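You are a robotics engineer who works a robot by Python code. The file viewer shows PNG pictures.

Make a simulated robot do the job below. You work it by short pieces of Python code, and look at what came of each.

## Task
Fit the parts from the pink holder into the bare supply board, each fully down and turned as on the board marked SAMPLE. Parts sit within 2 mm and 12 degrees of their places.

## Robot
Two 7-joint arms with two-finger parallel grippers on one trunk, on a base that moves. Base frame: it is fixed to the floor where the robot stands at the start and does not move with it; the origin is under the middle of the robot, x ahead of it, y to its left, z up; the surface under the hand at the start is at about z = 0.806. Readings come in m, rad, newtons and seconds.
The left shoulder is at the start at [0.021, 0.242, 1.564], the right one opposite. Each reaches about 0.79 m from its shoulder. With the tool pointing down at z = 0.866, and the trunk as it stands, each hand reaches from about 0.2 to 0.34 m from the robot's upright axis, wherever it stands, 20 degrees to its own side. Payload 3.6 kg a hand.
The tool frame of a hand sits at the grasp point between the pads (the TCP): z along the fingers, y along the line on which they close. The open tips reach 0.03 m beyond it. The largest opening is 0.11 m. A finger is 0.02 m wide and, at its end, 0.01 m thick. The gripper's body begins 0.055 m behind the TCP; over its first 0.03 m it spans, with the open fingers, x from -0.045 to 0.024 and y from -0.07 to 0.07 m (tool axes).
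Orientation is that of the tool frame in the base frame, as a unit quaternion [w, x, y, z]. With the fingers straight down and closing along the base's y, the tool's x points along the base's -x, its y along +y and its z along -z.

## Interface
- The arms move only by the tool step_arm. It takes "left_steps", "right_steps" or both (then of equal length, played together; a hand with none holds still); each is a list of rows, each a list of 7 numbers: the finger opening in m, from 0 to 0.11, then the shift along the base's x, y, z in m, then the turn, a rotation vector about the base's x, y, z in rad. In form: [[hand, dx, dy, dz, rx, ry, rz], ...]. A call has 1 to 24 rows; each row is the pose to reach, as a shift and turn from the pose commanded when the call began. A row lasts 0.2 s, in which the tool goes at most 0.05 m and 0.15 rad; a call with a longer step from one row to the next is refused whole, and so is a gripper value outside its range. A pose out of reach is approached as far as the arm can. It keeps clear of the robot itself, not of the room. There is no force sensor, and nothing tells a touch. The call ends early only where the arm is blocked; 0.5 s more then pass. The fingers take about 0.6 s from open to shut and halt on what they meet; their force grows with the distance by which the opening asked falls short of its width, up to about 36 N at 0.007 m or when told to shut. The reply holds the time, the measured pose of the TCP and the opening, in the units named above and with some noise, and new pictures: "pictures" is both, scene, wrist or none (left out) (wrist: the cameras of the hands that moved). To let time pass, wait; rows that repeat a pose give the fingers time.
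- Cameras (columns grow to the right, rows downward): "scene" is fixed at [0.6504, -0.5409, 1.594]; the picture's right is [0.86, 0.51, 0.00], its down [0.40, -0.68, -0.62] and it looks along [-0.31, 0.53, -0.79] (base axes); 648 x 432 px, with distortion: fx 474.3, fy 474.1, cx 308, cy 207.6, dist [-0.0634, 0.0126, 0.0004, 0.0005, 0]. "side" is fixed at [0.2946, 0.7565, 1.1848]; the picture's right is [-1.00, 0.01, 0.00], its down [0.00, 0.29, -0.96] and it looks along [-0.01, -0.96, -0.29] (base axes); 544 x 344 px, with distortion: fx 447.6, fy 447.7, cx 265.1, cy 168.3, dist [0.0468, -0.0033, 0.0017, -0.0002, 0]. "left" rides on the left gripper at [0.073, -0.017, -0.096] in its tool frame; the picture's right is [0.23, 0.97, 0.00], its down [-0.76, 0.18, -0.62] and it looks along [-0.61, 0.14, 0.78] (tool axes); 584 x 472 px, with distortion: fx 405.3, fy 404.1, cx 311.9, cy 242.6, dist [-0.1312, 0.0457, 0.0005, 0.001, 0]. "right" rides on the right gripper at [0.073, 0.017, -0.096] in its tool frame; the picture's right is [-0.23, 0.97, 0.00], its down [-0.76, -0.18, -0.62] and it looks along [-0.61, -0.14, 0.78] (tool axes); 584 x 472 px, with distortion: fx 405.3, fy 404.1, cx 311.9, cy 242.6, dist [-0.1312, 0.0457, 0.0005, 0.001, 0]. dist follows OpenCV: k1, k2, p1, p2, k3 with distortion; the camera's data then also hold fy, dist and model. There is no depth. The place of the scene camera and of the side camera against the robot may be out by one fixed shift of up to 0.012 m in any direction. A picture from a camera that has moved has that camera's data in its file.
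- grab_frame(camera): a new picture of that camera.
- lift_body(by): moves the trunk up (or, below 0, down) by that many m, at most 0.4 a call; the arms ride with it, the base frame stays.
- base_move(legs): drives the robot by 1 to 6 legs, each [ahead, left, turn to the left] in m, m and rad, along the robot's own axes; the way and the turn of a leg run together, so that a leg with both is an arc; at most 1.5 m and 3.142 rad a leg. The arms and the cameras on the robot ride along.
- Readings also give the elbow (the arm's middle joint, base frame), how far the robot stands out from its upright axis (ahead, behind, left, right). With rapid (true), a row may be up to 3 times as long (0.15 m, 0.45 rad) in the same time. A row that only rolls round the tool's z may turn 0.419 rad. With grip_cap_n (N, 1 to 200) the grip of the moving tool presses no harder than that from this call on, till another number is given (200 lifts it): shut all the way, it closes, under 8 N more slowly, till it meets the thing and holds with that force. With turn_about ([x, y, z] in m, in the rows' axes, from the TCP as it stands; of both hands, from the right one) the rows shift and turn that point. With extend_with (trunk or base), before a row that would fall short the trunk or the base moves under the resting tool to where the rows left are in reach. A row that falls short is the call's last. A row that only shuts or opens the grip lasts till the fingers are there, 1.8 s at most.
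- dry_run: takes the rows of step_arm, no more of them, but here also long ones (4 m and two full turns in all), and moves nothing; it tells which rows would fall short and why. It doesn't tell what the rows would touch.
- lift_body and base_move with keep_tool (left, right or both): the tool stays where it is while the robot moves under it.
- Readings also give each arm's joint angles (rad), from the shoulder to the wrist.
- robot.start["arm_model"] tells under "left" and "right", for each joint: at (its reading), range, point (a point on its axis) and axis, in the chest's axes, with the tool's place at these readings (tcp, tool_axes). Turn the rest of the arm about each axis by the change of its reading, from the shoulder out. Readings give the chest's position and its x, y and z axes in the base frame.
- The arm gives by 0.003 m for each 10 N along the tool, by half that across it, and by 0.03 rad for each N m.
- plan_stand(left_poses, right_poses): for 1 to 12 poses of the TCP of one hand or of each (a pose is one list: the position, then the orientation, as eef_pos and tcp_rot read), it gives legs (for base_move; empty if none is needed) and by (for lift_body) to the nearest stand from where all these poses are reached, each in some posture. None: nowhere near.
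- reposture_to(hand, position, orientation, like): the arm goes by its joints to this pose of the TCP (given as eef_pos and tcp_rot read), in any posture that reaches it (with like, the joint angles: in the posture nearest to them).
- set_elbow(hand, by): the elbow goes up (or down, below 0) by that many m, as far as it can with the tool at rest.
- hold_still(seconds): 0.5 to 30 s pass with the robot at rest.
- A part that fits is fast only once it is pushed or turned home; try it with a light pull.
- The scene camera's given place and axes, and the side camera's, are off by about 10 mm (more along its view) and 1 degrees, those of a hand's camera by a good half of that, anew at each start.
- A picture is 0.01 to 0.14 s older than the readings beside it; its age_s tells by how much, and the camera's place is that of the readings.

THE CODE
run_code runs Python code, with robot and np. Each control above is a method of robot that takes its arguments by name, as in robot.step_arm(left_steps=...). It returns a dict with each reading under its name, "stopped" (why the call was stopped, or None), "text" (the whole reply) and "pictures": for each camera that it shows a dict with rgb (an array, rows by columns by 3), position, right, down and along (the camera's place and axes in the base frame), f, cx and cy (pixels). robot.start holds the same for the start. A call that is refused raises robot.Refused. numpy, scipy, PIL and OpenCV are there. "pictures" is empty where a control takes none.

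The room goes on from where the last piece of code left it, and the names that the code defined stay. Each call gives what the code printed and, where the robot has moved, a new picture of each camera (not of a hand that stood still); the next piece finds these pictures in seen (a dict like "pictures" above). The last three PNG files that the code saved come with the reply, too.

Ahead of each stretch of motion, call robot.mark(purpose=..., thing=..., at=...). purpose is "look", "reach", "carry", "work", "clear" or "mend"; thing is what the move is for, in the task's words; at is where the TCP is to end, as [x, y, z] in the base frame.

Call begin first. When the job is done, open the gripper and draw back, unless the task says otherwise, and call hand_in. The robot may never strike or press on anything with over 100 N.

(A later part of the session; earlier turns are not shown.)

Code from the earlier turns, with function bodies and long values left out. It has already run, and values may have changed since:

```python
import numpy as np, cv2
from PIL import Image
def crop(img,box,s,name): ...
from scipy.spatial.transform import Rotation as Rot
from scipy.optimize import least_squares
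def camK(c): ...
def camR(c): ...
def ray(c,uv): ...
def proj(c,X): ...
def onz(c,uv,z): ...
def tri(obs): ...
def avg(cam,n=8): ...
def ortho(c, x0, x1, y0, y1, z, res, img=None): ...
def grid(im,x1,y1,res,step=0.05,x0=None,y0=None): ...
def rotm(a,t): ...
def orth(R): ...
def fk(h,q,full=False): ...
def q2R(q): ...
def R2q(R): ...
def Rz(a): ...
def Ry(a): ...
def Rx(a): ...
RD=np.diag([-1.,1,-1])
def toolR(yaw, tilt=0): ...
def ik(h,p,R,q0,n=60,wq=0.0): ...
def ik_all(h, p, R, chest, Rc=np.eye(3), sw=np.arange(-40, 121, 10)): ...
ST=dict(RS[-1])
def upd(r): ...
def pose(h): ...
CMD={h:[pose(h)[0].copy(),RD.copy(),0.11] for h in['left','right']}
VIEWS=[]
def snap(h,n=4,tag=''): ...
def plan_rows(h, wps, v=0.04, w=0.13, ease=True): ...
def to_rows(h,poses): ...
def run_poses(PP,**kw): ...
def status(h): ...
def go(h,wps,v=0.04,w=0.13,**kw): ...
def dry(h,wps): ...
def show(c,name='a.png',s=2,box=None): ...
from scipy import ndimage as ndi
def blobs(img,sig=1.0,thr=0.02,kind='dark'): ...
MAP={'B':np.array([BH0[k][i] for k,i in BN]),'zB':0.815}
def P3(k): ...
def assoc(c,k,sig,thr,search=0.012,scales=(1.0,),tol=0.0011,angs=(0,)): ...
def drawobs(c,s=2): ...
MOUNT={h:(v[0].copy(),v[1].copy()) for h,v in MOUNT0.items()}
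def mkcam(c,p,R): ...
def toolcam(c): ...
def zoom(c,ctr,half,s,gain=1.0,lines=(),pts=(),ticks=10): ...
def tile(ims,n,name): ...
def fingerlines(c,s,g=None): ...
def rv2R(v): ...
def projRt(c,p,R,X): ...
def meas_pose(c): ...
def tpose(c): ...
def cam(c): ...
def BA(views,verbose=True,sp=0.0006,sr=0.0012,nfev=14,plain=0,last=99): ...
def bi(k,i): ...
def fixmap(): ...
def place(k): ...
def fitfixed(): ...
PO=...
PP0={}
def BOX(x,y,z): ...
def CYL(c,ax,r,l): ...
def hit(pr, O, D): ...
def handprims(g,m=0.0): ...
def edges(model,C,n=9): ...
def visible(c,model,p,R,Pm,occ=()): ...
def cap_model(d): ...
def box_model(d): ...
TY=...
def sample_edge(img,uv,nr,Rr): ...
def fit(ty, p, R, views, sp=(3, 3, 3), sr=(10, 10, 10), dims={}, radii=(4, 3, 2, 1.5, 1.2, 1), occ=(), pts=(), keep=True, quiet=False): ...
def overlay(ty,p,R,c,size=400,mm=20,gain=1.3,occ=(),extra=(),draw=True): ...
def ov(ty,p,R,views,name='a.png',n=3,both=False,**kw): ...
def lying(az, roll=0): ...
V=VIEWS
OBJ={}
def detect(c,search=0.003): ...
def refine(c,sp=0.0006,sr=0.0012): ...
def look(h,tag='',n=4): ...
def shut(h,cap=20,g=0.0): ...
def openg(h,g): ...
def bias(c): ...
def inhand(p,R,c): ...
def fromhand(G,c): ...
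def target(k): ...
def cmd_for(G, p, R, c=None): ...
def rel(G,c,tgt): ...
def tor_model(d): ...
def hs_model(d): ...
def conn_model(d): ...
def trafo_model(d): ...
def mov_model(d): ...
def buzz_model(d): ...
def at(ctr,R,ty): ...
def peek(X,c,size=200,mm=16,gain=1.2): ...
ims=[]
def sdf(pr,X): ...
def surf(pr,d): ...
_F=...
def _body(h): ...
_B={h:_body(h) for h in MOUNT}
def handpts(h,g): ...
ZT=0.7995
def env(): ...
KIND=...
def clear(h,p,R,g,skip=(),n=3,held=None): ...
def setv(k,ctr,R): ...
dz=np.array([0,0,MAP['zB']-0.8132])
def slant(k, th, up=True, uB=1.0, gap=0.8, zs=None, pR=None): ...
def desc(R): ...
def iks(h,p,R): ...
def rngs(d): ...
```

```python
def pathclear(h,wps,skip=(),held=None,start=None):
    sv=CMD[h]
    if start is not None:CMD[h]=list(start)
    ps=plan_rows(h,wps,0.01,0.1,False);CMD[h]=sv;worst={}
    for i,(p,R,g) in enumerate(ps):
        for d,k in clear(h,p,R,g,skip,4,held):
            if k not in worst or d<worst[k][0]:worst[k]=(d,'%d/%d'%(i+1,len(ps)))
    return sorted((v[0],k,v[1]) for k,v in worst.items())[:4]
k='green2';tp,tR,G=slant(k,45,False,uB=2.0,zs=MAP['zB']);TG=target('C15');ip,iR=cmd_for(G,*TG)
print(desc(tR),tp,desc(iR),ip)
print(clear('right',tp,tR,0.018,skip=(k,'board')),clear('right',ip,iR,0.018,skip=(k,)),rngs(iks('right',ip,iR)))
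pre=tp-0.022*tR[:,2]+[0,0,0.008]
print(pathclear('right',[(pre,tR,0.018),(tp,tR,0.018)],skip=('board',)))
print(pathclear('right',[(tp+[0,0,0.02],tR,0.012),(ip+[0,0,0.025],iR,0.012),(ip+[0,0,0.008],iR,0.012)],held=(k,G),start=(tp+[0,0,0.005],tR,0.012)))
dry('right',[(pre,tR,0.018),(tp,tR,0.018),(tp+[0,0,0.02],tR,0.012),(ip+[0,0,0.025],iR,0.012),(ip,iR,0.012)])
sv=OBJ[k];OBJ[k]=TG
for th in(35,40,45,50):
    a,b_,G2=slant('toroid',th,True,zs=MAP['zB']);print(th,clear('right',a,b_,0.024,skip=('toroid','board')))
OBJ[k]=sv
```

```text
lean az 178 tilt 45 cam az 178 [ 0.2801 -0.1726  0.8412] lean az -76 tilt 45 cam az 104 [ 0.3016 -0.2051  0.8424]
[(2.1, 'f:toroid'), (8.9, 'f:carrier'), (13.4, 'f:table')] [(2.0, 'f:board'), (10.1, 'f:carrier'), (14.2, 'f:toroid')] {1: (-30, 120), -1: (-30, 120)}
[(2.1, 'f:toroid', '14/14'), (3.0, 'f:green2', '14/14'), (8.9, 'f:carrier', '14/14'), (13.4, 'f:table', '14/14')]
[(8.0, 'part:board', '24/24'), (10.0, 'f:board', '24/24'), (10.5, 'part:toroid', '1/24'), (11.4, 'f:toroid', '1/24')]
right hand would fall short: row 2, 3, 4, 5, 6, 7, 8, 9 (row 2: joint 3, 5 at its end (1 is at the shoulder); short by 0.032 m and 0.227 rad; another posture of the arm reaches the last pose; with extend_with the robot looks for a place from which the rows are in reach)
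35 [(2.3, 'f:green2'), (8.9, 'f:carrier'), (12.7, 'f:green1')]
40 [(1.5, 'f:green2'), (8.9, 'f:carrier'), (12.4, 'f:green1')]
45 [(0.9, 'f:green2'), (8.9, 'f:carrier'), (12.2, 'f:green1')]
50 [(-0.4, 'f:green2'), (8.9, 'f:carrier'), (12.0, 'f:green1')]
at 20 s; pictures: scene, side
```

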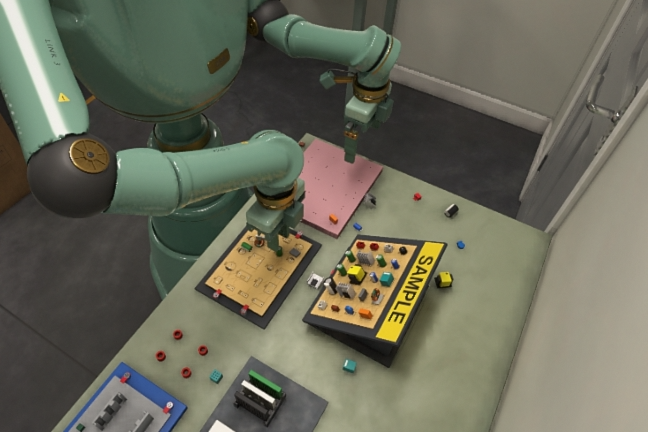

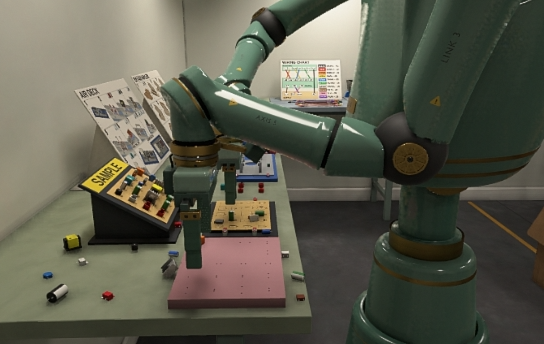

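```python
def chest(): return np.array(ST['chest position']),np.array(ST['chest axes']).T
def sols(h,p,R,sg,sws=(0,20,40,60,80,100),ch=None):
    for x in ik_all(h,p,R,*(ch or chest()),sw=np.array(sws)):
        if x[1]==sg:print('   sw',x[0],np.round(x[2],2),'m %.2f'%x[3],'elbow',np.round(x[4],2))
for nm,(p,R) in {'pick':(tp,tR),'ins':(ip,iR),'torpick':slant('toroid',40,True,zs=MAP['zB'])[:2],'torpick2':slant('toroid',40,False,zs=MAP['zB'])[:2],'torins':(np.array([0.365,-0.22,0.84]),toolR(0,50)),'down':(np.array([0.33,-0.18,0.85]),RD)}.items():
    print(nm,desc(R))
    for sg in(1,-1):print(' sg',sg);sols('right',p,R,sg,(20,50,80,100))
```

```text
pick lean az 178 tilt 45 cam az 178
 sg 1
   sw 20 [-0.3   0.48 -0.74  1.89  2.21  1.05 -2.21] m 0.63 elbow [-0.04 -0.37  1.08]
   sw 50 [ 0.12  0.69 -1.31  1.89  2.18  1.37 -1.9 ] m 0.63 elbow [ 0.06 -0.42  1.1 ]
   sw 80 [ 0.64  0.66 -1.97  1.89  2.24  1.63 -1.6 ] m 0.60 elbow [ 0.17 -0.41  1.13]
   sw 100 [ 0.91  0.51 -2.34  1.89  2.33  1.76 -1.38] m 0.22 elbow [ 0.24 -0.38  1.16]
 sg -1
   sw 20 [-0.3   0.48 -0.74  1.89 -0.37 -1.05  1.5 ] m 0.63 elbow [-0.04 -0.37  1.08]
   sw 50 [ 0.12  0.69 -1.31  1.89 -0.19 -1.37  2.02] m 0.63 elbow [ 0.06 -0.42  1.1 ]
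   sw 80 [ 0.64  0.66 -1.97  1.89  0.08 -1.63  2.52] m 0.48 elbow [ 0.17 -0.41  1.13]
   sw 100 [ 0.91  0.51 -2.34  1.89  0.28 -1.76  2.86] m 0.14 elbow [ 0.24 -0.38  1.16]
ins lean az -76 tilt 45 cam az 104
 sg 1
   sw 20 [ 0.01  0.23  0.02  1.44 -2.86  2.06 -2.59] m 0.01 elbow [ 0.06 -0.31  1.05]
   sw 50 [ 0.08  0.56 -0.41  1.44 -2.26  1.61 -2.24] m 0.60 elbow [ 0.07 -0.4   1.08]
   sw 80 [ 0.36  0.81 -1.    1.44 -1.72  1.16 -2.07] m 0.93 elbow [ 0.12 -0.45  1.14]
   sw 100 [ 0.67  0.88 -1.5   1.44 -1.31  0.89 -2.09] m 0.91 elbow [ 0.17 -0.46  1.18]
 sg -1
   sw 20 [ 0.01  0.23  0.02  1.44  1.67 -2.06  1.94] m 0.63 elbow [ 0.06 -0.31  1.05]
   sw 50 [ 0.08  0.56 -0.41  1.44  1.84 -1.61  1.86] m 0.96 elbow [ 0.07 -0.4   1.08]
   sw 80 [ 0.36  0.81 -1.    1.44  2.06 -1.16  1.71] m 0.80 elbow [ 0.12 -0.45  1.14]
   sw 100 [ 0.67  0.88 -1.5   1.44  2.3  -0.89  1.53] m 0.56 elbow [ 0.17 -0.46  1.18]
torpick lean az -71 tilt 39 cam az 109
 sg 1
   sw 50 [ 0.22  0.54 -0.62  1.45 -2.34  1.55 -2.08] m 0.53 elbow [ 0.11 -0.39  1.09]
   sw 80 [ 0.55  0.74 -1.23  1.45 -1.82  1.11 -1.88] m 1.04 elbow [ 0.17 -0.43  1.14]
   sw 100 [ 0.86  0.77 -1.71  1.45 -1.44  0.83 -1.86] m 0.86 elbow [ 0.21 -0.44  1.18]
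 sg -1
   sw 20 [ 0.09  0.23 -0.16  1.45  1.54 -1.97  1.99] m 0.63 elbow [ 0.08 -0.31  1.05]
   sw 50 [ 0.22  0.54 -0.62  1.45  1.71 -1.55  1.97] m 0.94 elbow [ 0.11 -0.39  1.09]
   sw 80 [ 0.55  0.74 -1.23  1.45  1.92 -1.11  1.86] m 0.94 elbow [ 0.17 -0.43  1.14]
   sw 100 [ 0.86  0.77 -1.71  1.45  2.13 -0.83  1.72] m 0.73 elbow [ 0.21 -0.44  1.18]
torpick2 lean az -71 tilt 39 cam az -71
 sg 1
   sw 50 [ 0.22  0.54 -0.62  1.45 -2.34  1.55  1.06] m 0.53 elbow [ 0.11 -0.39  1.09]
   sw 80 [ 0.55  0.74 -1.23  1.45 -1.82  1.11  1.26] m 1.04 elbow [ 0.17 -0.43  1.14]
   sw 100 [ 0.86  0.77 -1.71  1.45 -1.44  0.83  1.28] m 0.86 elbow [ 0.21 -0.44  1.18]
 sg -1
   sw 20 [ 0.09  0.23 -0.16  1.45  1.54 -1.97 -1.15] m 0.63 elbow [ 0.08 -0.31  1.05]
   sw 50 [ 0.22  0.54 -0.62  1.45  1.71 -1.55 -1.17] m 0.94 elbow [ 0.11 -0.39  1.09]
   sw 80 [ 0.55  0.74 -1.23  1.45  1.92 -1.11 -1.28] m 0.94 elbow [ 0.17 -0.43  1.14]
   sw 100 [ 0.86  0.77 -1.71  1.45  2.13 -0.83 -1.43] m 0.73 elbow [ 0.21 -0.44  1.18]
torins lean az -180 tilt 50 cam az 180
 sg 1
   sw 20 [-0.28  0.29 -0.35  1.74  2.56  0.66 -2.57] m 0.31 elbow [-0.04 -0.32  1.06]
   sw 50 [-0.05  0.61 -0.81  1.74  2.35  0.9  -2.05] m 0.51 elbow [ 0.03 -0.4   1.08]
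   sw 80 [ 0.4   0.77 -1.46  1.74  2.3   1.16 -1.67] m 0.56 elbow [ 0.12 -0.44  1.13]
   sw 100 [ 0.75  0.74 -1.94  1.74  2.32  1.32 -1.44] m 0.54 elbow [ 0.19 -0.43  1.16]
 sg -1
   sw 20 [-0.28  0.29 -0.35  1.74 -0.24 -0.66  0.91] m 0.69 elbow [-0.04 -0.32  1.06]
   sw 50 [-0.05  0.61 -0.81  1.74 -0.32 -0.9   1.57] m 0.78 elbow [ 0.03 -0.4   1.08]
   sw 80 [ 0.4   0.77 -1.46  1.74 -0.21 -1.16  2.11] m 0.78 elbow [ 0.12 -0.44  1.13]
   sw 100 [ 0.75  0.74 -1.94  1.74 -0.08 -1.32  2.44] m 0.56 elbow [ 0.19 -0.43  1.16]
down lean az -180 tilt 0 cam az 180
 sg 1
   sw 20 [ 0.07  0.25 -0.44  1.73  2.71  2.01  2.94] m 0.06 elbow [ 0.07 -0.3   1.05]
   sw 80 [ 0.76  0.68 -1.52  1.73 -2.74  1.45 -2.39] m 0.12 elbow [ 0.21 -0.41  1.16]
   sw 100 [ 1.08  0.64 -1.96  1.73 -2.52  1.18 -2.1 ] m 0.34 elbow [ 0.26 -0.4   1.21]
 sg -1
   sw 20 [ 0.07  0.25 -0.44  1.73  0.9  -2.01  1.14] m 0.65 elbow [ 0.07 -0.3   1.05]
   sw 50 [ 0.32  0.55 -0.91  1.73  1.11 -1.79  1.4 ] m 0.79 elbow [ 0.13 -0.38  1.09]
   sw 80 [ 0.76  0.68 -1.52  1.73  1.23 -1.45  1.59] m 0.79 elbow [ 0.21 -0.41  1.16]
   sw 100 [ 1.08  0.64 -1.96  1.73  1.27 -1.18  1.69] m 0.61 elbow [ 0.26 -0.4   1.21]
at 20 s; pictures: none, as the robot has not moved
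```

```python
def fkw(h,q):
    c_,Rc=chest();p,R=fk(h,q);return c_+Rc@p,Rc@R
def qsol(h,p,R,sg,sw):
    o=[x for x in ik_all(h,p,R,*chest(),sw=np.array([sw])) if x[1]==sg];return o[0][2] if o else None
def jointpath(h,q0,q1,g=0.02,n=14):
    for s in np.linspace(0,1,n):
        p,R=fkw(h,q0+(q1-q0)*s);print('%.2f'%s,np.round(p,3),desc(R),clear(h,p,R,g,n=1))
print(fkw('right',ST['right_joint angles'])[0],pose('right')[0])
hi=tp-0.05*tR[:,2]+[0,0,0.06]
q1=qsol('right',hi,tR,-1,55);print(hi,q1)
q0=qsol('right',np.array([0.33,-0.17,0.94]),RD,1,100);print(q0)
jointpath('right',q0,q1)
```

```text
[ 0.3606 -0.1496  0.8872] [ 0.3606 -0.1524  0.8859]
[ 0.2449 -0.1714  0.9367] [ 0.3736  0.8241 -1.6452  2.2934  0.0861 -1.8511  2.2745]
[ 1.2879  0.702  -1.9671  1.9871 -2.4643  1.3565 -2.077 ]
code28:59: RuntimeWarning: invalid value encountered in arccos
  z=R[:,2];return 'lean az %.0f tilt %.0f cam az %.0f'%(np.degrees(np.arctan2(-z[1],-z[0])),np.degrees(np.arccos(-z[2])),np.degrees(np.arctan2(R[1,0],R[0,0])))
0.00 [ 0.33 -0.17  0.94] lean az -97 tilt nan cam az 180 [(98.3, 'f:board')]
0.08 [ 0.289 -0.123  0.936] lean az -62 tilt 16 cam az 163 [(89.1, 'f:board')]
0.15 [ 0.255 -0.078  0.946] lean az -65 tilt 31 cam az 145 [(101.4, 'f:holder')]
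0.23 [ 0.233 -0.039  0.966] lean az -70 tilt 45 cam az 121 [(126.5, 'f:holder')]
0.31 [ 0.224 -0.008  0.992] lean az -77 tilt 58 cam az 80 [(152.2, 'f:holder')]
0.38 [0.228 0.012 1.017] lean az -85 tilt 69 cam az 32 [(166.3, 'b:holder')]
0.46 [0.244 0.02  1.036] lean az -95 tilt 77 cam az 3 [(163.7, 'b:holder')]
0.54 [0.264 0.015 1.043] lean az -107 tilt 80 cam az -16 [(169.4, 'b:holder')]
0.62 [ 0.285 -0.002  1.039] lean az -120 tilt 80 cam az -33 [(161.5, 'b:holder')]
0.69 [ 0.298 -0.027  1.024] lean az -132 tilt 76 cam az -53 [(154.6, 'b:board')]
0.77 [ 0.302 -0.06   1.001] lean az -144 tilt 69 cam az -84 [(149.8, 'b:table')]
0.85 [ 0.293 -0.097  0.976] lean az -156 tilt 61 cam az -124 [(131.9, 'f:clamps')]
0.92 [ 0.273 -0.135  0.953] lean az -168 tilt 52 cam az -158 [(111.4, 'f:clamps')]
1.00 [ 0.245 -0.171  0.937] lean az 178 tilt 45 cam az 178 [(98.1, 'f:board')]
at 20 s; pictures: none, as the robot has not moved
```

```python
def desc(R):
    z=R[:,2];return 'lean az %.0f tilt %.0f cam az %.0f'%(np.degrees(np.arctan2(-z[1],-z[0])),np.degrees(np.arccos(np.clip(-z[2],-1,1))),np.degrees(np.arctan2(R[1,0],R[0,0])))
def repost(h,p,R,q):
    r=upd(robot.reposture_to(hand=h,position=[float(x) for x in p],orientation=R2q(R),like=[float(x) for x in q]));CMD[h][0]=np.array(p,float);CMD[h][1]=R.copy();status(h);return r
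robot.mark(purpose='reach',thing='green capacitor lying on the supply board',at=list(tp))
go('right',[([0.335,-0.165,0.925],None,0.018)])
hi=tp-0.04*tR[:,2]+[0,0,0.045];q1=qsol('right',hi,tR,-1,50)
repost('right',hi,tR,q1)
c=look('right','g2 hi')
dry('right',[(pre,tR,0.018),(tp,tR,0.018),(tp+[0,0,0.02],tR,0.012),(ip+[0,0,0.025],iR,0.012),(ip,iR,0.012)])
```

```text
right t 21.6 pos [ 0.335  -0.1662  0.9253] err mm [ 0.  -1.2  0.3] rot err deg [ 0.02 -0.21 -0.12] grip 0.0187 q [1.189, 0.688, -1.881, 1.932, -2.517, 1.395, -2.115] chest [0.015, 0.0006, 1.3536]
right t 26.2 pos [ 0.2527 -0.1717  0.9138] err mm [ 0.8 -0.  -0.8] rot err deg [ 0.04 -0.13 -0.31] grip 0.0187 q [0.18, 0.796, -1.426, 2.203, -0.042, -1.677, 2.107] chest [0.0149, 0.0005, 1.3536]
v19 right 34 marks med 0.15 dp [-1.44 -0.23 -0.63] dr [ 0.04 -0.09  0.12] true-cmd [-0.66 -0.26 -1.46] [ 0.08 -0.22 -0.19]
every row is in reach
at 26 s; pictures: scene, right, side
```

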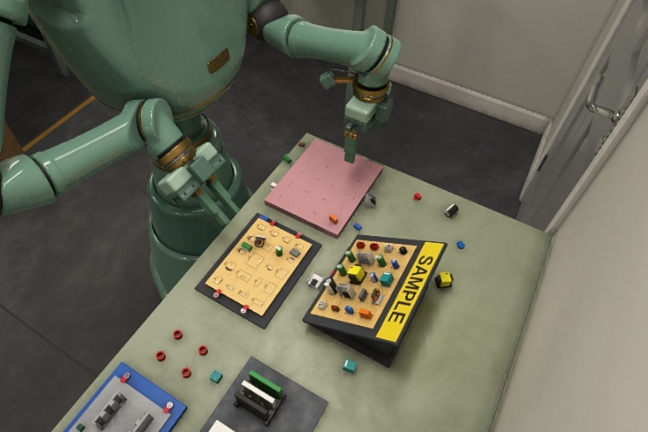

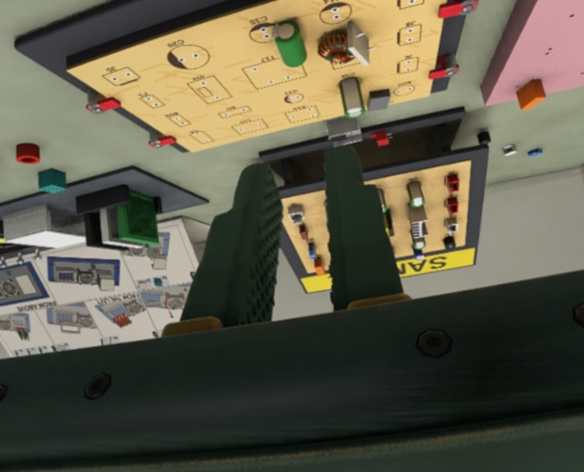

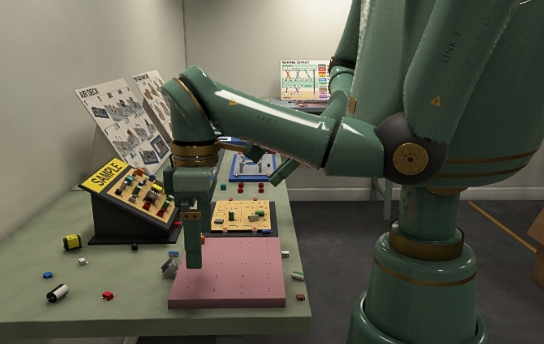

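```python
pre=tp-0.018*tR[:,2]+[0,0,0.006]
go('right',[(pre,tR,0.018)],v=0.025)
c=look('right','g2 pre');z0=MAP['zB'];B0=MAP['B'].mean(0);BA(VIEWS,last=3);fixmap();CX=fitfixed()
def shiftobjs(z0,B0):
    global ZT
    d=np.r_[MAP['B'].mean(0)-B0,MAP['zB']-z0];print('shift',d*1e3);ZT+=d[2]
    for k in OBJ:OBJ[k]=(OBJ[k][0]+d,OBJ[k][1])
shiftobjs(z0,B0)
OBJ['green2']=fit('green',*OBJ['green2'],[c,V[19],V[7],V[5],V[9]],sr=(1,1,10))
OBJ['toroid']=fit('toroid',*OBJ['toroid'],[c,V[19],V[12],V[9],V[5],V[16]],sr=(2,2,1),dims=dict(Y=1,X=.5,T=1))
tile([overlay('green',*OBJ['green2'],c,400,16),overlay('toroid',*OBJ['toroid'],c,400,18),overlay('green',*OBJ['green1'],c,400,18)],3,'a.png')
show(V[19],'b.png',5,(270,130,510,290))
```

```text
right t 27.2 pos [ 0.2682 -0.1727  0.8588] err mm [ 0.8 -0.5 -1.2] rot err deg [-0.11 -0.13 -0.25] grip 0.0187 q [0.227, 0.735, -1.47, 1.979, -0.115, -1.517, 2.147] chest [0.0152, 0.0007, 1.3535]
v20 right 21 marks med 0.23 dp [-0.89  0.48  1.1 ] dr [ 0.14 -0.05 -0.01] true-cmd [-0.1  -0.03 -0.12] [ 0.04 -0.17 -0.26]
it 3 cost 239.7 n 1223
mount L [  0.19 -14.11  -8.61] [ 0.52 -0.33 -0.83] sd [0.52 0.5  0.59]
mount R [-4.62  1.96 -0.35] [-0.11  0.35 -0.04] sd [0.27 0.2  0.49]
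finger [-0.1748  0.6527 -0.2581] z [0.8126 0.815 ] [0.4588 0.4768] B0 [ 0.2928 -0.116 ] H2 [0.4126 0.0064] xy sd [0.3139 0.2161]
16 right g1 done 32 rms 0.06 dp [0.41 1.1  0.58] dr [-0.04  0.03 -0.04] cam-tcp [-1.   1.5 -0.9] cmd-tcp [1.  0.8 0.4]
19 right g2 hi 34 rms 0.11 dp [-0.88 -0.11 -0.47] dr [-0.03 -0.03  0.09] cam-tcp [-1.3 -0.7 -0.8] cmd-tcp [-0.8  0.   0.8]
20 right g2 pre 21 rms 0.15 dp [-0.33  0.55  1.28] dr [ 0.09 -0.02 -0.04] cam-tcp [-1.1  0.7  0.6] cmd-tcp [-0.8  0.5  1.2]
39.825204146457445 104 [-0.0047 -0.0166 -0.0099  0.0106 -0.0169 -0.0006  0.004  -0.0091 -0.008  -0.0196 -0.0046  0.0013]
shift [-0.0125  0.0425  0.53  ]
green p [ 0.3103 -0.1735  0.8188] up [-0.999  0.043 -0.005] x [0.04  0.96  0.279] yaw 87.6 n 467 medres 0.24 {}
   moved [ 0.05  0.15 -0.22 -0.61  0.45 -1.72] sd [0.04 0.04 0.06 0.3  0.25 3.01]
toroid p [ 0.3112 -0.14    0.8195] up [ 0.337 -0.941  0.032] x [-0.006  0.031  0.999] yaw 100.2 n 672 medres 0.21 {'Y': 18.6, 'X': 13.43, 'T': 2.51}
   moved [ 0.26  0.1   0.39  0.34  0.38 -0.55] sd [0.05 0.03 0.11 0.33 0.31 0.51 0.18 0.18 0.28]
at 27 s; pictures: scene, right, side, a.png, b.png
```

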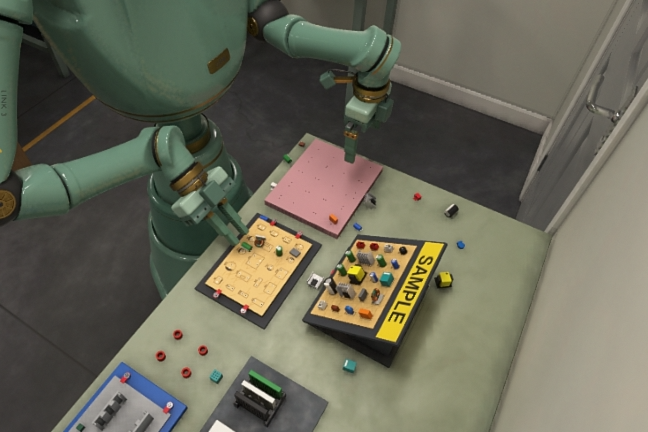

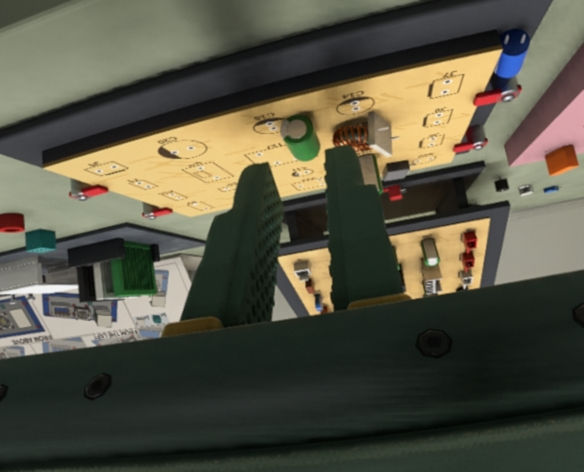

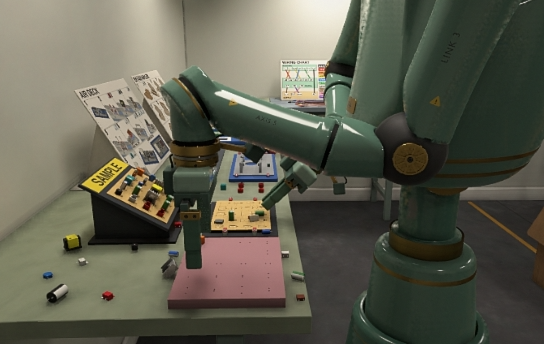

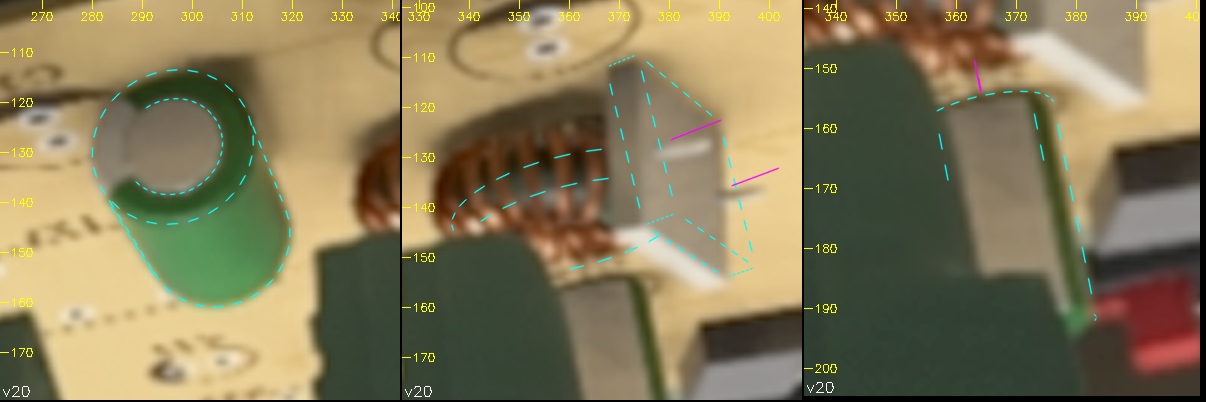

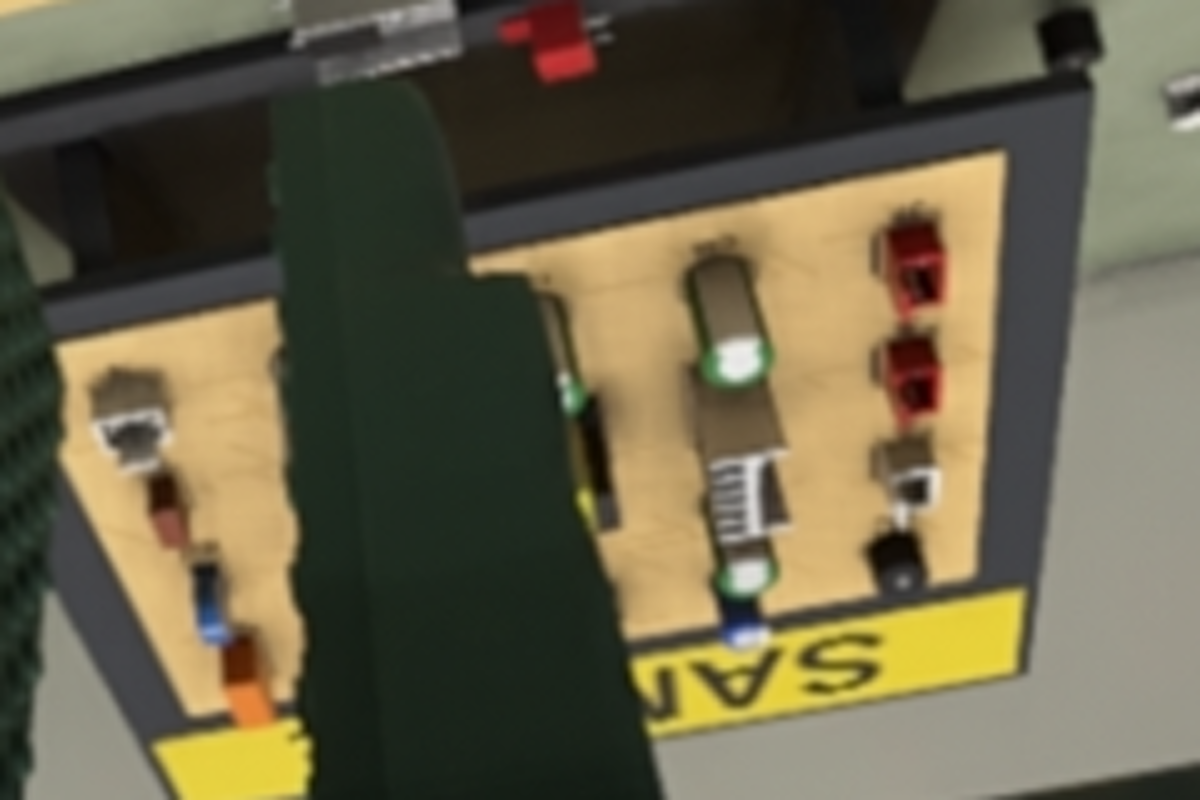

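```python
def unb(p,R,c):
    b,Rb=bias(c);return p-b,Rb.T@R
k='green2';tp,tR,G=slant(k,45,False,uB=2.0,gap=1.2,zs=MAP['zB']);print(bias(c)[0])
a,b_=unb(tp,tR,c)
go('right',[(a-0.006*tR[:,2]+[0,0,0.001],b_,0.0165),(a,b_,0.0165)],v=0.008)
shut('right',20)
cg=look('right','g2 grip');pg=fit('green',*OBJ[k],[cg],sp=(0.5,1,0.5),sr=(1,1,6));G=inhand(*pg,cg);print(G)
Image.fromarray(overlay('green',*pg,cg,500,22)).save('a.png')
```

```text
[0.0005 0.     0.0001]
right t 28.3 pos [ 0.2811 -0.1715  0.8439] err mm [1.6 0.7 1.9] rot err deg [-0.07  0.09 -0.06] grip 0.0162 q [0.248, 0.707, -1.468, 1.892, -0.131, -1.45, 2.145] chest [0.0149, 0.0006, 1.3535]
right t 29.2 pos [ 0.2822 -0.1727  0.8429] err mm [ 2.7 -0.5  0.9] rot err deg [-0.01  0.09  0.09] grip 0.011 q [0.248, 0.705, -1.468, 1.89, -0.131, -1.449, 2.143] chest [0.0149, 0.0006, 1.3535]
v21 right 4 marks med 0.28 dp [ 1.05 -0.88  0.04] dr [ 0.01 -0.06 -0.08] true-cmd [ 3.77 -1.35  0.95] [0.01 0.03 0.01]
green p [ 0.3105 -0.1729  0.8189] up [-0.999  0.038  0.003] x [0.037 0.957 0.289] yaw 87.8 n 93 medres 0.12 {}
   moved [ 0.15  0.54  0.26  0.51 -0.18 -0.61] sd [0.46 0.18 0.22 0.8  0.87 5.93]
(array([-0.0022,  0.0017,  0.0362]), array([[-0.2047,  0.6802,  0.7039],
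       [ 0.9575,  0.2884, -0.0002],
       [-0.2032,  0.6739, -0.7103]]))
at 29 s; pictures: scene, right, side, a.png
```

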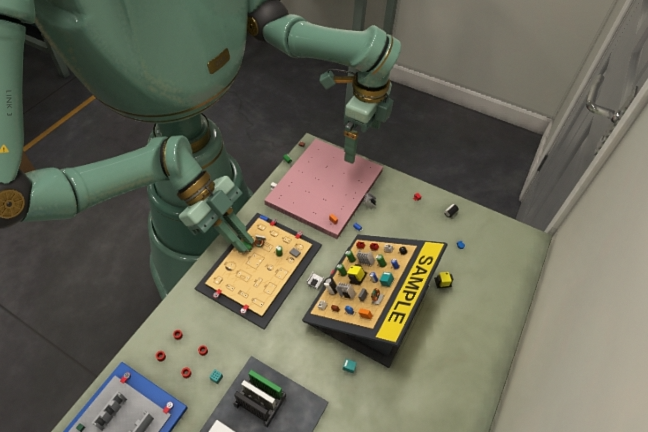

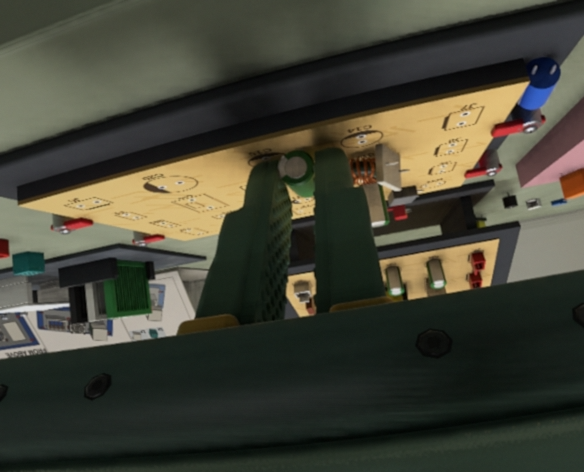

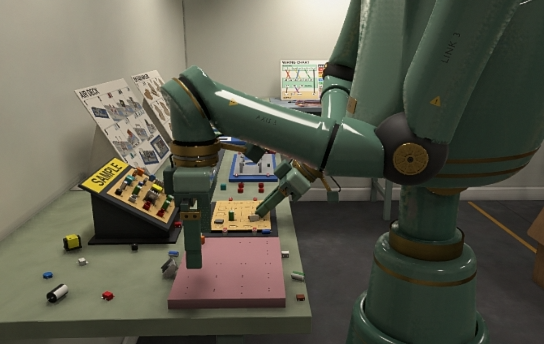

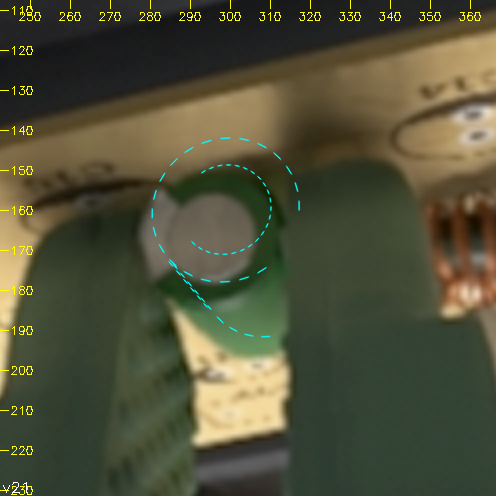

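```python
def resp(c,sig):
    f=c['rgb'].astype(np.float32);g=np.log(f[...,0]*0.6+f[...,1]*0.4+8)
    return (ndi.gaussian_laplace(g,sig)*sig**2).astype(np.float32)
def peak(L,uv,r=1):
    x,y=int(round(uv[0])),int(round(uv[1]));W=L[y-r:y+r+1,x-r:x+r+1];j=np.unravel_index(W.argmax(),W.shape);y+=j[0]-r;x+=j[1]-r
    if L[y,x]<L[y-1:y+2,x-1:x+2].max():return None
    gx=(L[y,x+1]-L[y,x-1])/2;gy=(L[y+1,x]-L[y-1,x])/2;hxy=(L[y+1,x+1]-L[y+1,x-1]-L[y-1,x+1]+L[y-1,x-1])/4
    H=np.array([[L[y,x+1]-2*L[y,x]+L[y,x-1],hxy],[hxy,L[y+1,x]-2*L[y,x]+L[y-1,x]]]);ev=np.linalg.eigvalsh(H)
    if ev[1]>=0 or ev[1]/ev[0]<0.12:return None
    d=-np.linalg.solve(H,[gx,gy])
    return None if np.abs(d).max()>1 else np.array([x,y])+d
def detect(c,search=0.003,skip=()):
    c.pop('dpose',None);cc=cam(c);c['obs']={};keys=[('B',i) for i in range(len(MAP['B']))]+[('H',i) for i in range(len(MAP['H']))];X=np.r_[P3('B'),P3('H')]
    q=(X-cc['position'])@camR(cc);uv=proj(cc,X)
    ok=(q[:,2]>0.03)&(np.abs(q[:,0]/q[:,2])<0.95)&(np.abs(q[:,1]/q[:,2])<0.75)&(uv[:,0]>5)&(uv[:,0]<578)&(uv[:,1]>5)&(uv[:,1]<460)
    E=env();ok&=visible(cc,[],np.zeros(3),np.eye(3),X+[0,0,1e-4],[E[k] for k in OBJ if k not in skip])
    if ok.sum()<3:return
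    keys=[k for k,o in zip(keys,ok) if o];X=X[ok];isB=np.array([k[0]=='B' for k in keys]);dist=q[ok,2]
    sB=max(1.0,0.15/np.median(dist[isB])) if isB.any() else 1;sH=max(1.2,0.24/np.median(dist[~isB])) if (~isB).any() else 1.3
    LB,LH=resp(c,sB),resp(c,sH);p0,R0=cc['position'],camR(cc);d=np.zeros(3)
    for rng_,st_,bl in((search,0.0005,0.8),(0.0006,0.0002,0)):
        g=np.arange(-rng_,rng_+1e-9,st_);D=d+np.stack(np.meshgrid(g,g,g),-1).reshape(-1,3);U=projRt(c,p0,R0,(X[None]-D[:,None]).reshape(-1,3)).reshape(len(D),-1,2).astype(np.float32)
        sc=0
        for L,m,cl in((LB,isB,0.12),(LH,~isB,0.25)):
            if m.any():
                Lb=cv2.GaussianBlur(L,(0,0),bl) if bl else L
                sc=sc+(np.clip(cv2.remap(Lb,U[:,m,0].copy(),U[:,m,1].copy(),cv2.INTER_LINEAR),-cl,cl)/cl).sum(1)
        d=D[(sc-0.05*((D/0.0015)**2).sum(1)).argmax()]
    uv=projRt(c,p0+d,R0,X)
    for k,u,b in zip(keys,uv,isB):
        if not(4<u[0]<579 and 4<u[1]<467):continue
        L=LB if b else LH;pk=peak(L,u)
        if pk is not None and np.linalg.norm(pk-u)<1.6 and L[int(round(pk[1])),int(round(pk[0]))]>(0.012 if b else 0.05):c['obs'][k]=pk
def refine(c,sp=0.0008,sr=0.0015):
    if len(c['obs'])<3: print('v%d: no marks'%c['i']);c['obs']={};return
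    t,Rm=MOUNT[c['hand']];X=np.array([P3(k[0])[k[1]] for k in c['obs']]);uv=np.array(list(c['obs'].values()));w=np.ones((len(X),1))
    def f(d):
        Rt=rv2R(d[3:])@c['Rt'];return np.r_[d[:3]/sp,d[3:]/sr,(w*(projRt(c,c['tcp']+d[:3]+Rt@t,Rt@Rm,X)-uv)/0.2).ravel()]
    d=np.zeros(6)
    for it in range(5):
        s=least_squares(f,d,x_scale=1e-3);d=s.x;c['dpose']=d;e=np.linalg.norm(proj(cam(c),X)-uv,axis=1);w=1/np.sqrt(1+(e[:,None]/0.35)**2)
    for k,ee in zip(list(c['obs']),e):
        if ee>max(0.6,3*np.median(e)):del c['obs'][k]
    print('v%d'%c['i'],c['hand'],len(c['obs']),'marks med %.2f'%np.median(e),'dp',np.round(d[:3]*1e3,2),'sd',np.round(1e3*np.sqrt(np.diag(np.linalg.inv(s.jac.T@s.jac))[:3]),2),'true-cmd',np.round(bias(c)[0]*1e3,2),np.round(np.degrees(Rot.from_matrix(bias(c)[1]).as_rotvec()),2))
def look(h,tag='',n=4,skip=()):
    c=snap(h,n,tag);detect(c,skip=skip);refine(c);return c
for i in(19,20,21):detect(V[i]);refine(V[i])
pg=fit('green',*OBJ[k],[cg],sp=(0.5,1,0.7),sr=(1,1,6));G=inhand(*pg,cg);print(G)
tile([overlay('green',*pg,cg,500,22),drawobs(cg)[100:600,80:1100]],2,'a.png')
```

```text
v19 right 36 marks med 0.12 dp [-0.84 -0.14 -0.47] sd [0.08 0.09 0.08] true-cmd [-0.06 -0.17 -1.3 ] [ 0.03 -0.15 -0.22]
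v20 right 27 marks med 0.21 dp [-0.38  0.56  1.26] sd [0.07 0.06 0.05] true-cmd [0.41 0.04 0.04] [-0.02 -0.21 -0.3 ]
v21 right 22 marks med 0.31 dp [-1.83  0.52 -1.01] sd [0.07 0.05 0.04] true-cmd [ 0.89  0.05 -0.1 ] [-0.06  0.18  0.  ]
green p [ 0.3104 -0.1734  0.8189] up [-0.999  0.031  0.011] x [0.032 0.957 0.287] yaw 88.1 n 78 medres 0.18 {}
   moved [ 0.11 -0.06  0.28  1.08 -0.45 -0.49] sd [0.45 0.14 0.17 0.47 0.65 5.68]
(array([-0.005 , -0.0001,  0.0375]), array([[-0.2001,  0.6856,  0.7   ],
       [ 0.9577,  0.2875, -0.0078],
       [-0.2066,  0.6688, -0.7141]]))
at 29 s; pictures: none, as the robot has not moved
```

```python
def square(G,ty,roll=None):
    # the pads centre the part and lay its axis in the tool's x-z plane
    p,R=G[0].copy(),G[1].copy();u=R[:,2].copy();u2=u*[1,0,1];u2/=np.linalg.norm(u2);R=Rot.align_vectors([u2],[u])[0].as_matrix()@R;p[1]=0
    if roll is not None:
        j=np.abs(R[1,:2]).argmax();a=R[:,j];R=Rot.align_vectors([[0,np.sign(a[1]),0],u2],[a,u2])[0].as_matrix()@R
    return p,R
G=square(G,'green');TG=target('C15');ip,iR=cmd_for(G,*TG)
robot.mark(purpose='carry',thing='green capacitor to its place C15',at=list(ip))
def carry_poses(h,G,wps,v=0.03,w=0.13):
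    # interpolates the held part's own path, so that the hand turns about the part
    p0,R0,g=CMD[h];sv=CMD[h];CMD[h]=[p0+R0@G[0],R0,g]
    ps=plan_rows(h,[(p+R@G[0],R,gg) for p,R,gg in wps],v,w);CMD[h]=sv
    return [(p-R@G[0],R,gg) for p,R,gg in ps]
def minclear(h,ps,g,skip=(),held=None):
    worst={}
    for i,(p,R,gg) in enumerate(ps):
        for d,kk in clear(h,p,R,gg if g is None else g,skip,4,held):
            if kk not in worst or d<worst[kk][0]:worst[kk]=(d,'%d/%d'%(i+1,len(ps)))
    return sorted((v[0],kk,v[1]) for kk,v in worst.items())[:4]
p0,R0,_=CMD['right']
ps=carry_poses('right',G,[(p0+[0,0,0.016],R0,None),(ip+[0,0,0.02],iR,None),(ip+[0,0,0.008],iR,None)]);print(minclear('right',ps,0.012,held=(k,G)))
run_poses({'right':ps})
c=look('right','g2 hover',skip=(k,));ph=fit('green',*fromhand(G,c),[c],sp=(0.7,0.7,0.5),sr=(1.5,1.5,6));print(inhand(*ph,c)[0]);rel(G,c,TG)
tile([overlay('green',*ph,c,500,22),overlay('green',*fromhand(G,c),c,500,22)],2,'a.png')
```

```text
[(8.0, 'part:board', '17/17'), (9.9, 'f:board', '17/17'), (13.2, 'part:toroid', '1/17'), (14.5, 'f:toroid', '1/17')]
right t 33.1 pos [ 0.3017 -0.204   0.8516] err mm [-0.7  0.7  0.6] rot err deg [ 0.13  0.22 -0.21] grip 0.011 q [0.394, 0.826, -1.035, 1.466, 2.068, -1.18, 1.731] chest [0.0151, 0.0005, 1.3531]
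v22 right 19 marks med 0.08 dp [ 0.93 -1.19 -0.72] sd [0.06 0.05 0.11] true-cmd [ 0.21 -0.5  -0.09] [ 0.19  0.28 -0.21]
green p [ 0.2958 -0.1835  0.8206] up [0.005 0.013 1.   ] x [ 0.997 -0.079 -0.004] yaw -4.5 n 76 medres 0.20 {}
   moved [-0.26  0.01 -0.05 -0.93 -0.02 -4.33] sd [0.2  0.15 0.48 0.53 0.94 3.46]
[-0.0051 -0.0003  0.0375]
  part-target mm [ 0.14 -0.38  8.02] deg [ 0.2  0.3 -0.2]
at 33 s; pictures: scene, right, side, a.png
```

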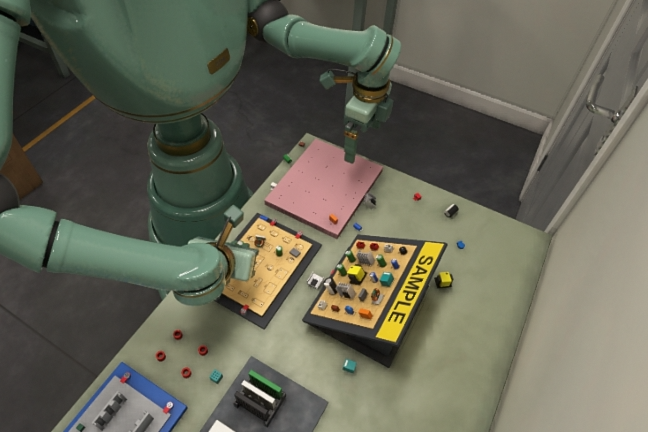

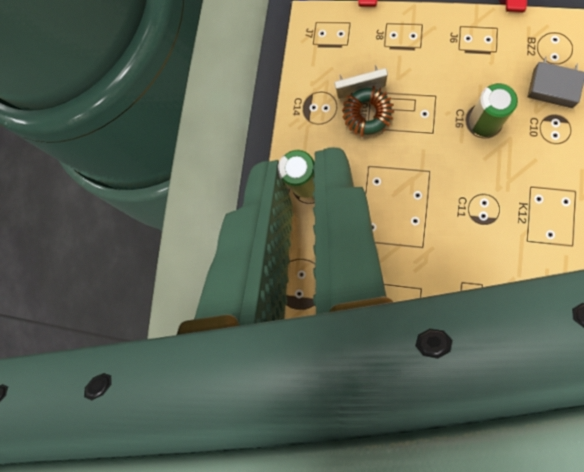

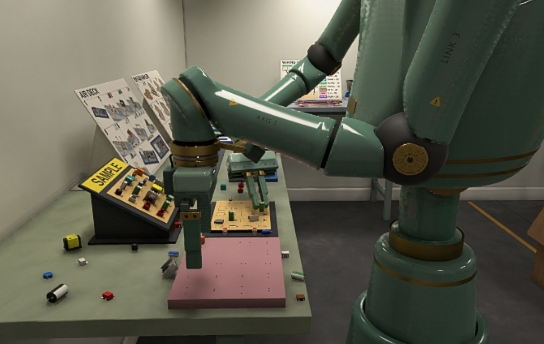

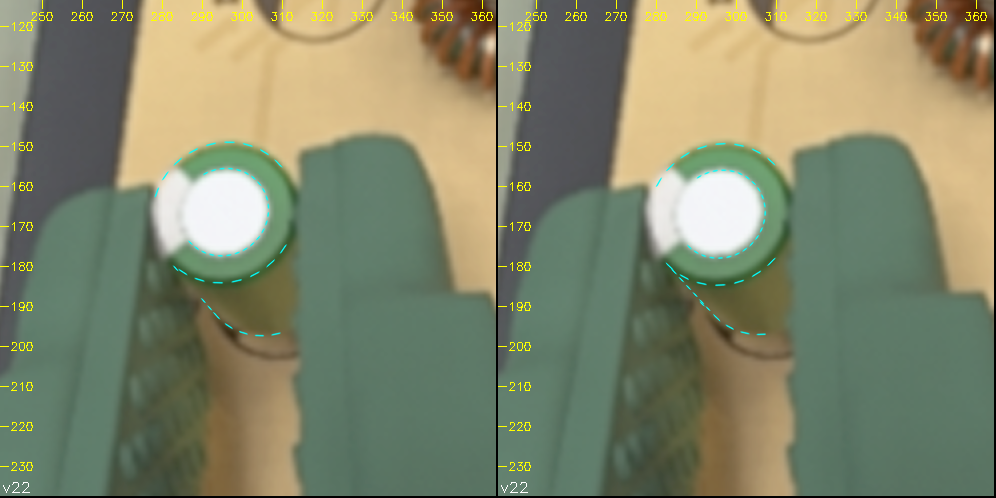

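```python
def stripe(ty,p,R,c,name=None):
    # angle of the pale stripe on the top ring, in the part's own frame (0 = at -x)
    d=TY[ty]['d'];cc=cam(c);a=np.radians(np.arange(-180,180,2.));prof=0
    for f in(0.76,0.83,0.9):
        Q=np.c_[-np.cos(a)*f*d['D']/2,-np.sin(a)*f*d['D']/2,np.full(len(a),d['H'])]*1e-3;U=proj(cc,Q@R.T+p).astype(np.float32)
        prof=prof+cv2.remap(cc['rgb'].astype(np.float32),U[None,:,0].copy(),U[None,:,1].copy(),cv2.INTER_CUBIC)[0]/3
    s=prof[:,0] if ty=='big' else prof[:,0]/prof[:,1 if ty=='green' else 2];ds=np.roll(s,-2)-np.roll(s,2)
    best=max(((ds[i]-ds[(i+w)%180],i,w) for i in range(180) for w in range(32,50)));ang=(np.degrees(a[best[1]])+best[2]+180)%360-180
    print('stripe off by %.1f, width %d'%(ang,2*best[2]));return ang
for cc_,pp in((V[22],ph),(V[21],pg),(V[20],OBJ['green2']),(V[22],OBJ['green1']),(V[16],OBJ['green1'])): stripe('green',*pp,cc_)
stripe('green',ph[0],np.eye(3),c)
tile([overlay('green',*OBJ['green1'],c,400,14),overlay('green',ph[0],np.eye(3),c,400,10,draw=False)],2,'a.png')
```

```text
stripe off by 8.0, width 88
stripe off by 2.0, width 88
stripe off by 0.0, width 88
stripe off by 1.0, width 94
stripe off by 3.0, width 98
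stripe off by 1.0, width 90
at 33 s; pictures: a.png
```

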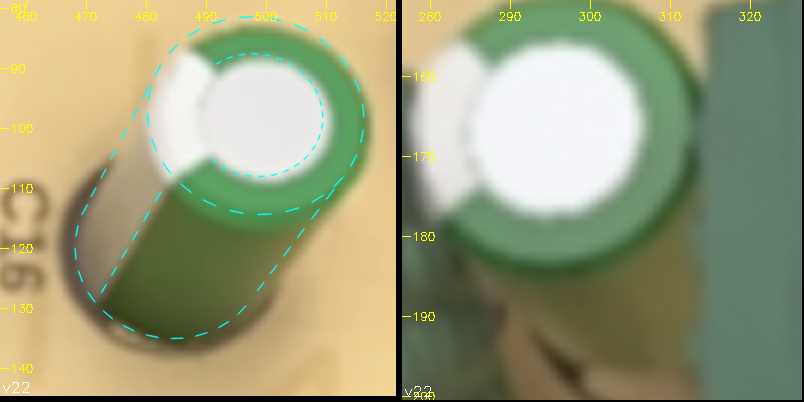

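```python
def insert(h,G,TG,c,over=0.0015,gap0=0.0045):
    p1,R1=cmd_for(G,*TG,c)
    run_poses({h:[(p1+[0,0,z],R1,CMD[h][2]) for z in (gap0+0.001,gap0,0.002,0.0,-over)]})
    return p1,R1
G=(G[0]+[0,-0.0001,0],G[1])
p1,R1=insert('right',G,TG,c)
c=look('right','g2 in',skip=(k,));rel(G,c,TG);ph=fit('green',*fromhand(G,c),[c],sp=(0.7,0.7,0.7),sr=(1.5,1.5,1));print((ph[0]-TG[0])*1e3)
tile([overlay('green',*TG,c,500,22)],1,'a.png')
```

```text
right t 34.3 pos [ 0.3032 -0.2041  0.8438] err mm [0.9 0.1 2.2] rot err deg [ 0.02  0.3  -0.04] grip 0.011 q [0.396, 0.805, -1.038, 1.429, 2.065, -1.187, 1.709] chest [0.0137, 0.0001, 1.3547]
v23 right 14 marks med 0.11 dp [-0.21 -0.35 -0.64] sd [0.07 0.07 0.13] true-cmd [ 0.68 -0.29  1.6 ] [0.04 0.32 0.04]
  part-target mm [0.35 0.1  0.13] deg [-0.2  0.   0.3]
green p [ 0.2959 -0.1829  0.8125] up [0.006 0.015 1.   ] x [ 1.     0.004 -0.006] yaw 0.3 n 72 medres 0.31 {}
   moved [-0.34  0.13 -0.28 -0.68  0.3  -0.  ] sd [0.19 0.16 0.6  0.52 0.71 1.  ]
[-0.0383  0.1067 -0.1484]
at 34 s; pictures: scene, right, side, a.png
```

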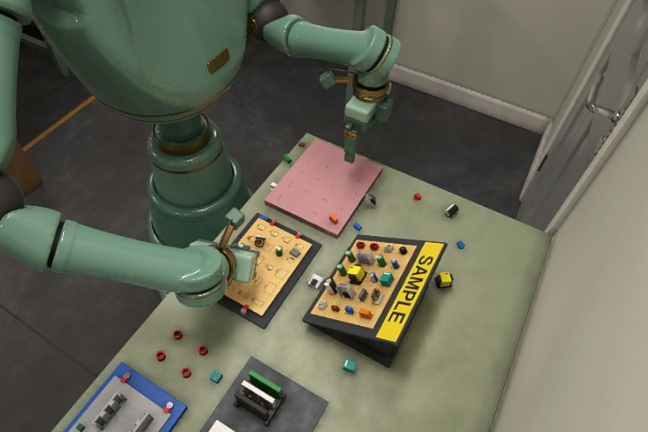

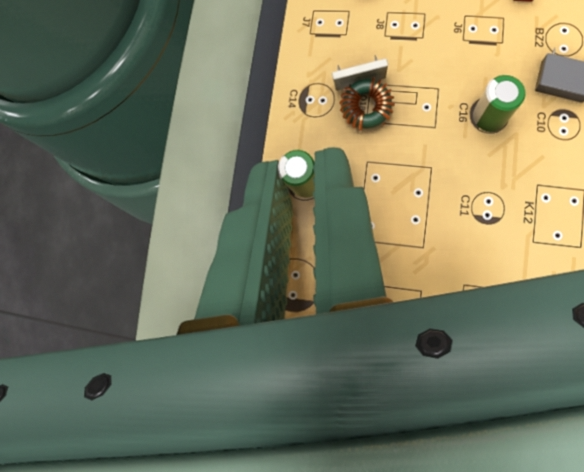

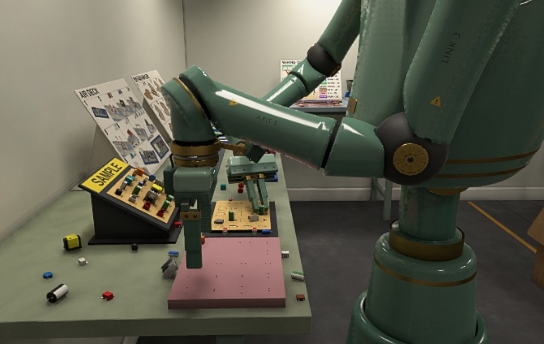

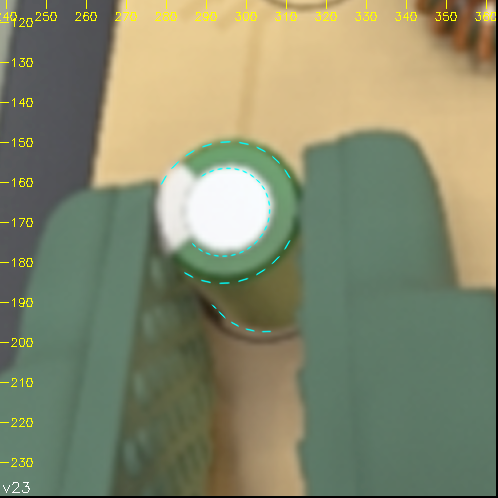

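```python
OBJ['green2']=TG;DONE={'green1':'C18','green2':'C15'}
pts={'n_top_B':{12:(259.5,9.5),20:(369.3,145.3)},'n_top_0':{12:(266,4),20:(375.5,144)},'f_top_0':{12:(306.7,63.5),20:(391,156)},'f_bot_0':{12:(312.5,49),20:(390.5,122)},'lead_f':{12:(306,47.5),20:(389.5,137.5)}}
for kk,v in pts.items():
    X,e=tri([(cam(V[i]),np.array(uv)) for i,uv in v.items()]);print(kk,X,np.abs(e).max())
def torb_model(d): return tor_model(d)[:1]
TY['torb']=dict(f=torb_model,d=dict(X=14,Y=20,B=2.5,H=20),leads=TY['toroid']['leads'])
R_=lying(-71)
pt=fit('torb',OBJ['toroid'][0]+0.0015*R_[:,2],R_,[V[22],V[23],V[20],V[19],V[12],V[9],V[5]],sr=(2,2,1),dims=dict(X=1,Y=1,B=0.5),radii=(2.5,2,1.5,1,1),occ=[([CYL((0,0,11),0,10,8)],OBJ['toroid'][0]+0.0015*R_[:,2],R_)])
TY['toroid']['d'].update(TY['torb']['d']);TY['toroid']['d'].update(H=20.3,R=9.8,T=7)
ov('toroid',*pt,[V[22],V[20],V[12]],'a.png',mm=16)
```

```text
n_top_B [ 0.304  -0.1478  0.8263] 0.3
n_top_0 [ 0.3031 -0.1455  0.8267] 0.7
f_top_0 [ 0.3212 -0.1392  0.8269] 0.9
f_bot_0 [ 0.3206 -0.1369  0.8122] 0.4
lead_f [ 0.3182 -0.1386  0.8198] 0.3
Traceback (most recent call last):
  File "code39", line 9, in <module>
    pt=fit('torb',OBJ['toroid'][0]+0.0015*R_[:,2],R_,[V[22],V[23],V[20],V[19],V[12],V[9],V[5]],sr=(2,2,1),dims=dict(X=1,Y=1,B=0.5),radii=(2.5,2,1.5,1,1),occ=[([CYL((0,0,11),0,10,8)],OBJ['toroid'][0]+0.0015*R_[:,2],R_)])
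  File "code18", line 86, in fit
    d,pp,RR=st(x);m=T['f'](d);data=[]
                    ~~~~~~^^^
  File "code39", line 6, in torb_model
    def torb_model(d): return tor_model(d)[:1]
                              ~~~~~~~~~^^^
  File "code25", line 7, in tor_model
    return [BOX((-d['X']/2,d['X']/2),(-d['Y']/2,d['Y']/2),(0,d['B'])),CYL((0,0,d['H']-d['R']),0,d['R'],d['T'])]
                                                                                      ~^^^^^
KeyError: 'R'
at 34 s; pictures: none, as the robot has not moved
```

```python
TY['torb']['d'].update(R=9.8,T=7)
R_=lying(-71);R_=R_@Ry(np.radians(-8));print(R_[:,2])
p_=np.array([0.3116,-0.1411,0.8196])
pt=fit('torb',p_,R_,[V[22],V[23],V[20],V[19],V[12],V[9],V[5]],sr=(2,3,1),dims=dict(X=1,Y=1,B=0.5),radii=(2.5,2,1.5,1,1),occ=[([CYL((0,0,11),0,10,8)],p_,R_)])
TY['toroid']['d'].update(TY['torb']['d']);TY['toroid']['d'].update(H=20.3,R=9.6,T=5)
pt2=fit('toroid',*pt,[V[22],V[23],V[12],V[9],V[5]],sp=(.05,.05,.05),sr=(.1,.1,.1),dims=dict(H=1,R=0.5))
ov('toroid',*pt,[V[22],V[20],V[12]],'a.png',mm=16)
```

```text
[ 0.3224 -0.9363 -0.1392]
torb p [ 0.3117 -0.1412  0.82  ] up [ 0.328 -0.929 -0.17 ] x [ 0.052 -0.162  0.985] yaw -72.2 n 503 medres 0.19 {'X': 13.5, 'Y': 19.52, 'B': 2.76}
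   moved [ 0.18 -0.04  0.12  0.43 -1.77  0.2 ] sd [0.05 0.04 0.07 0.26 0.34 0.25 0.11 0.06 0.06]
toroid p [ 0.3117 -0.1412  0.82  ] up [ 0.328 -0.929 -0.17 ] x [ 0.052 -0.162  0.985] yaw -72.1 n 633 medres 0.20 {'H': 21.06, 'R': 9.51}
   moved [-0.   -0.    0.   -0.   -0.01 -0.01] sd [0.02 0.03 0.04 0.09 0.1  0.09 0.07 0.03]
at 34 s; pictures: a.png
```

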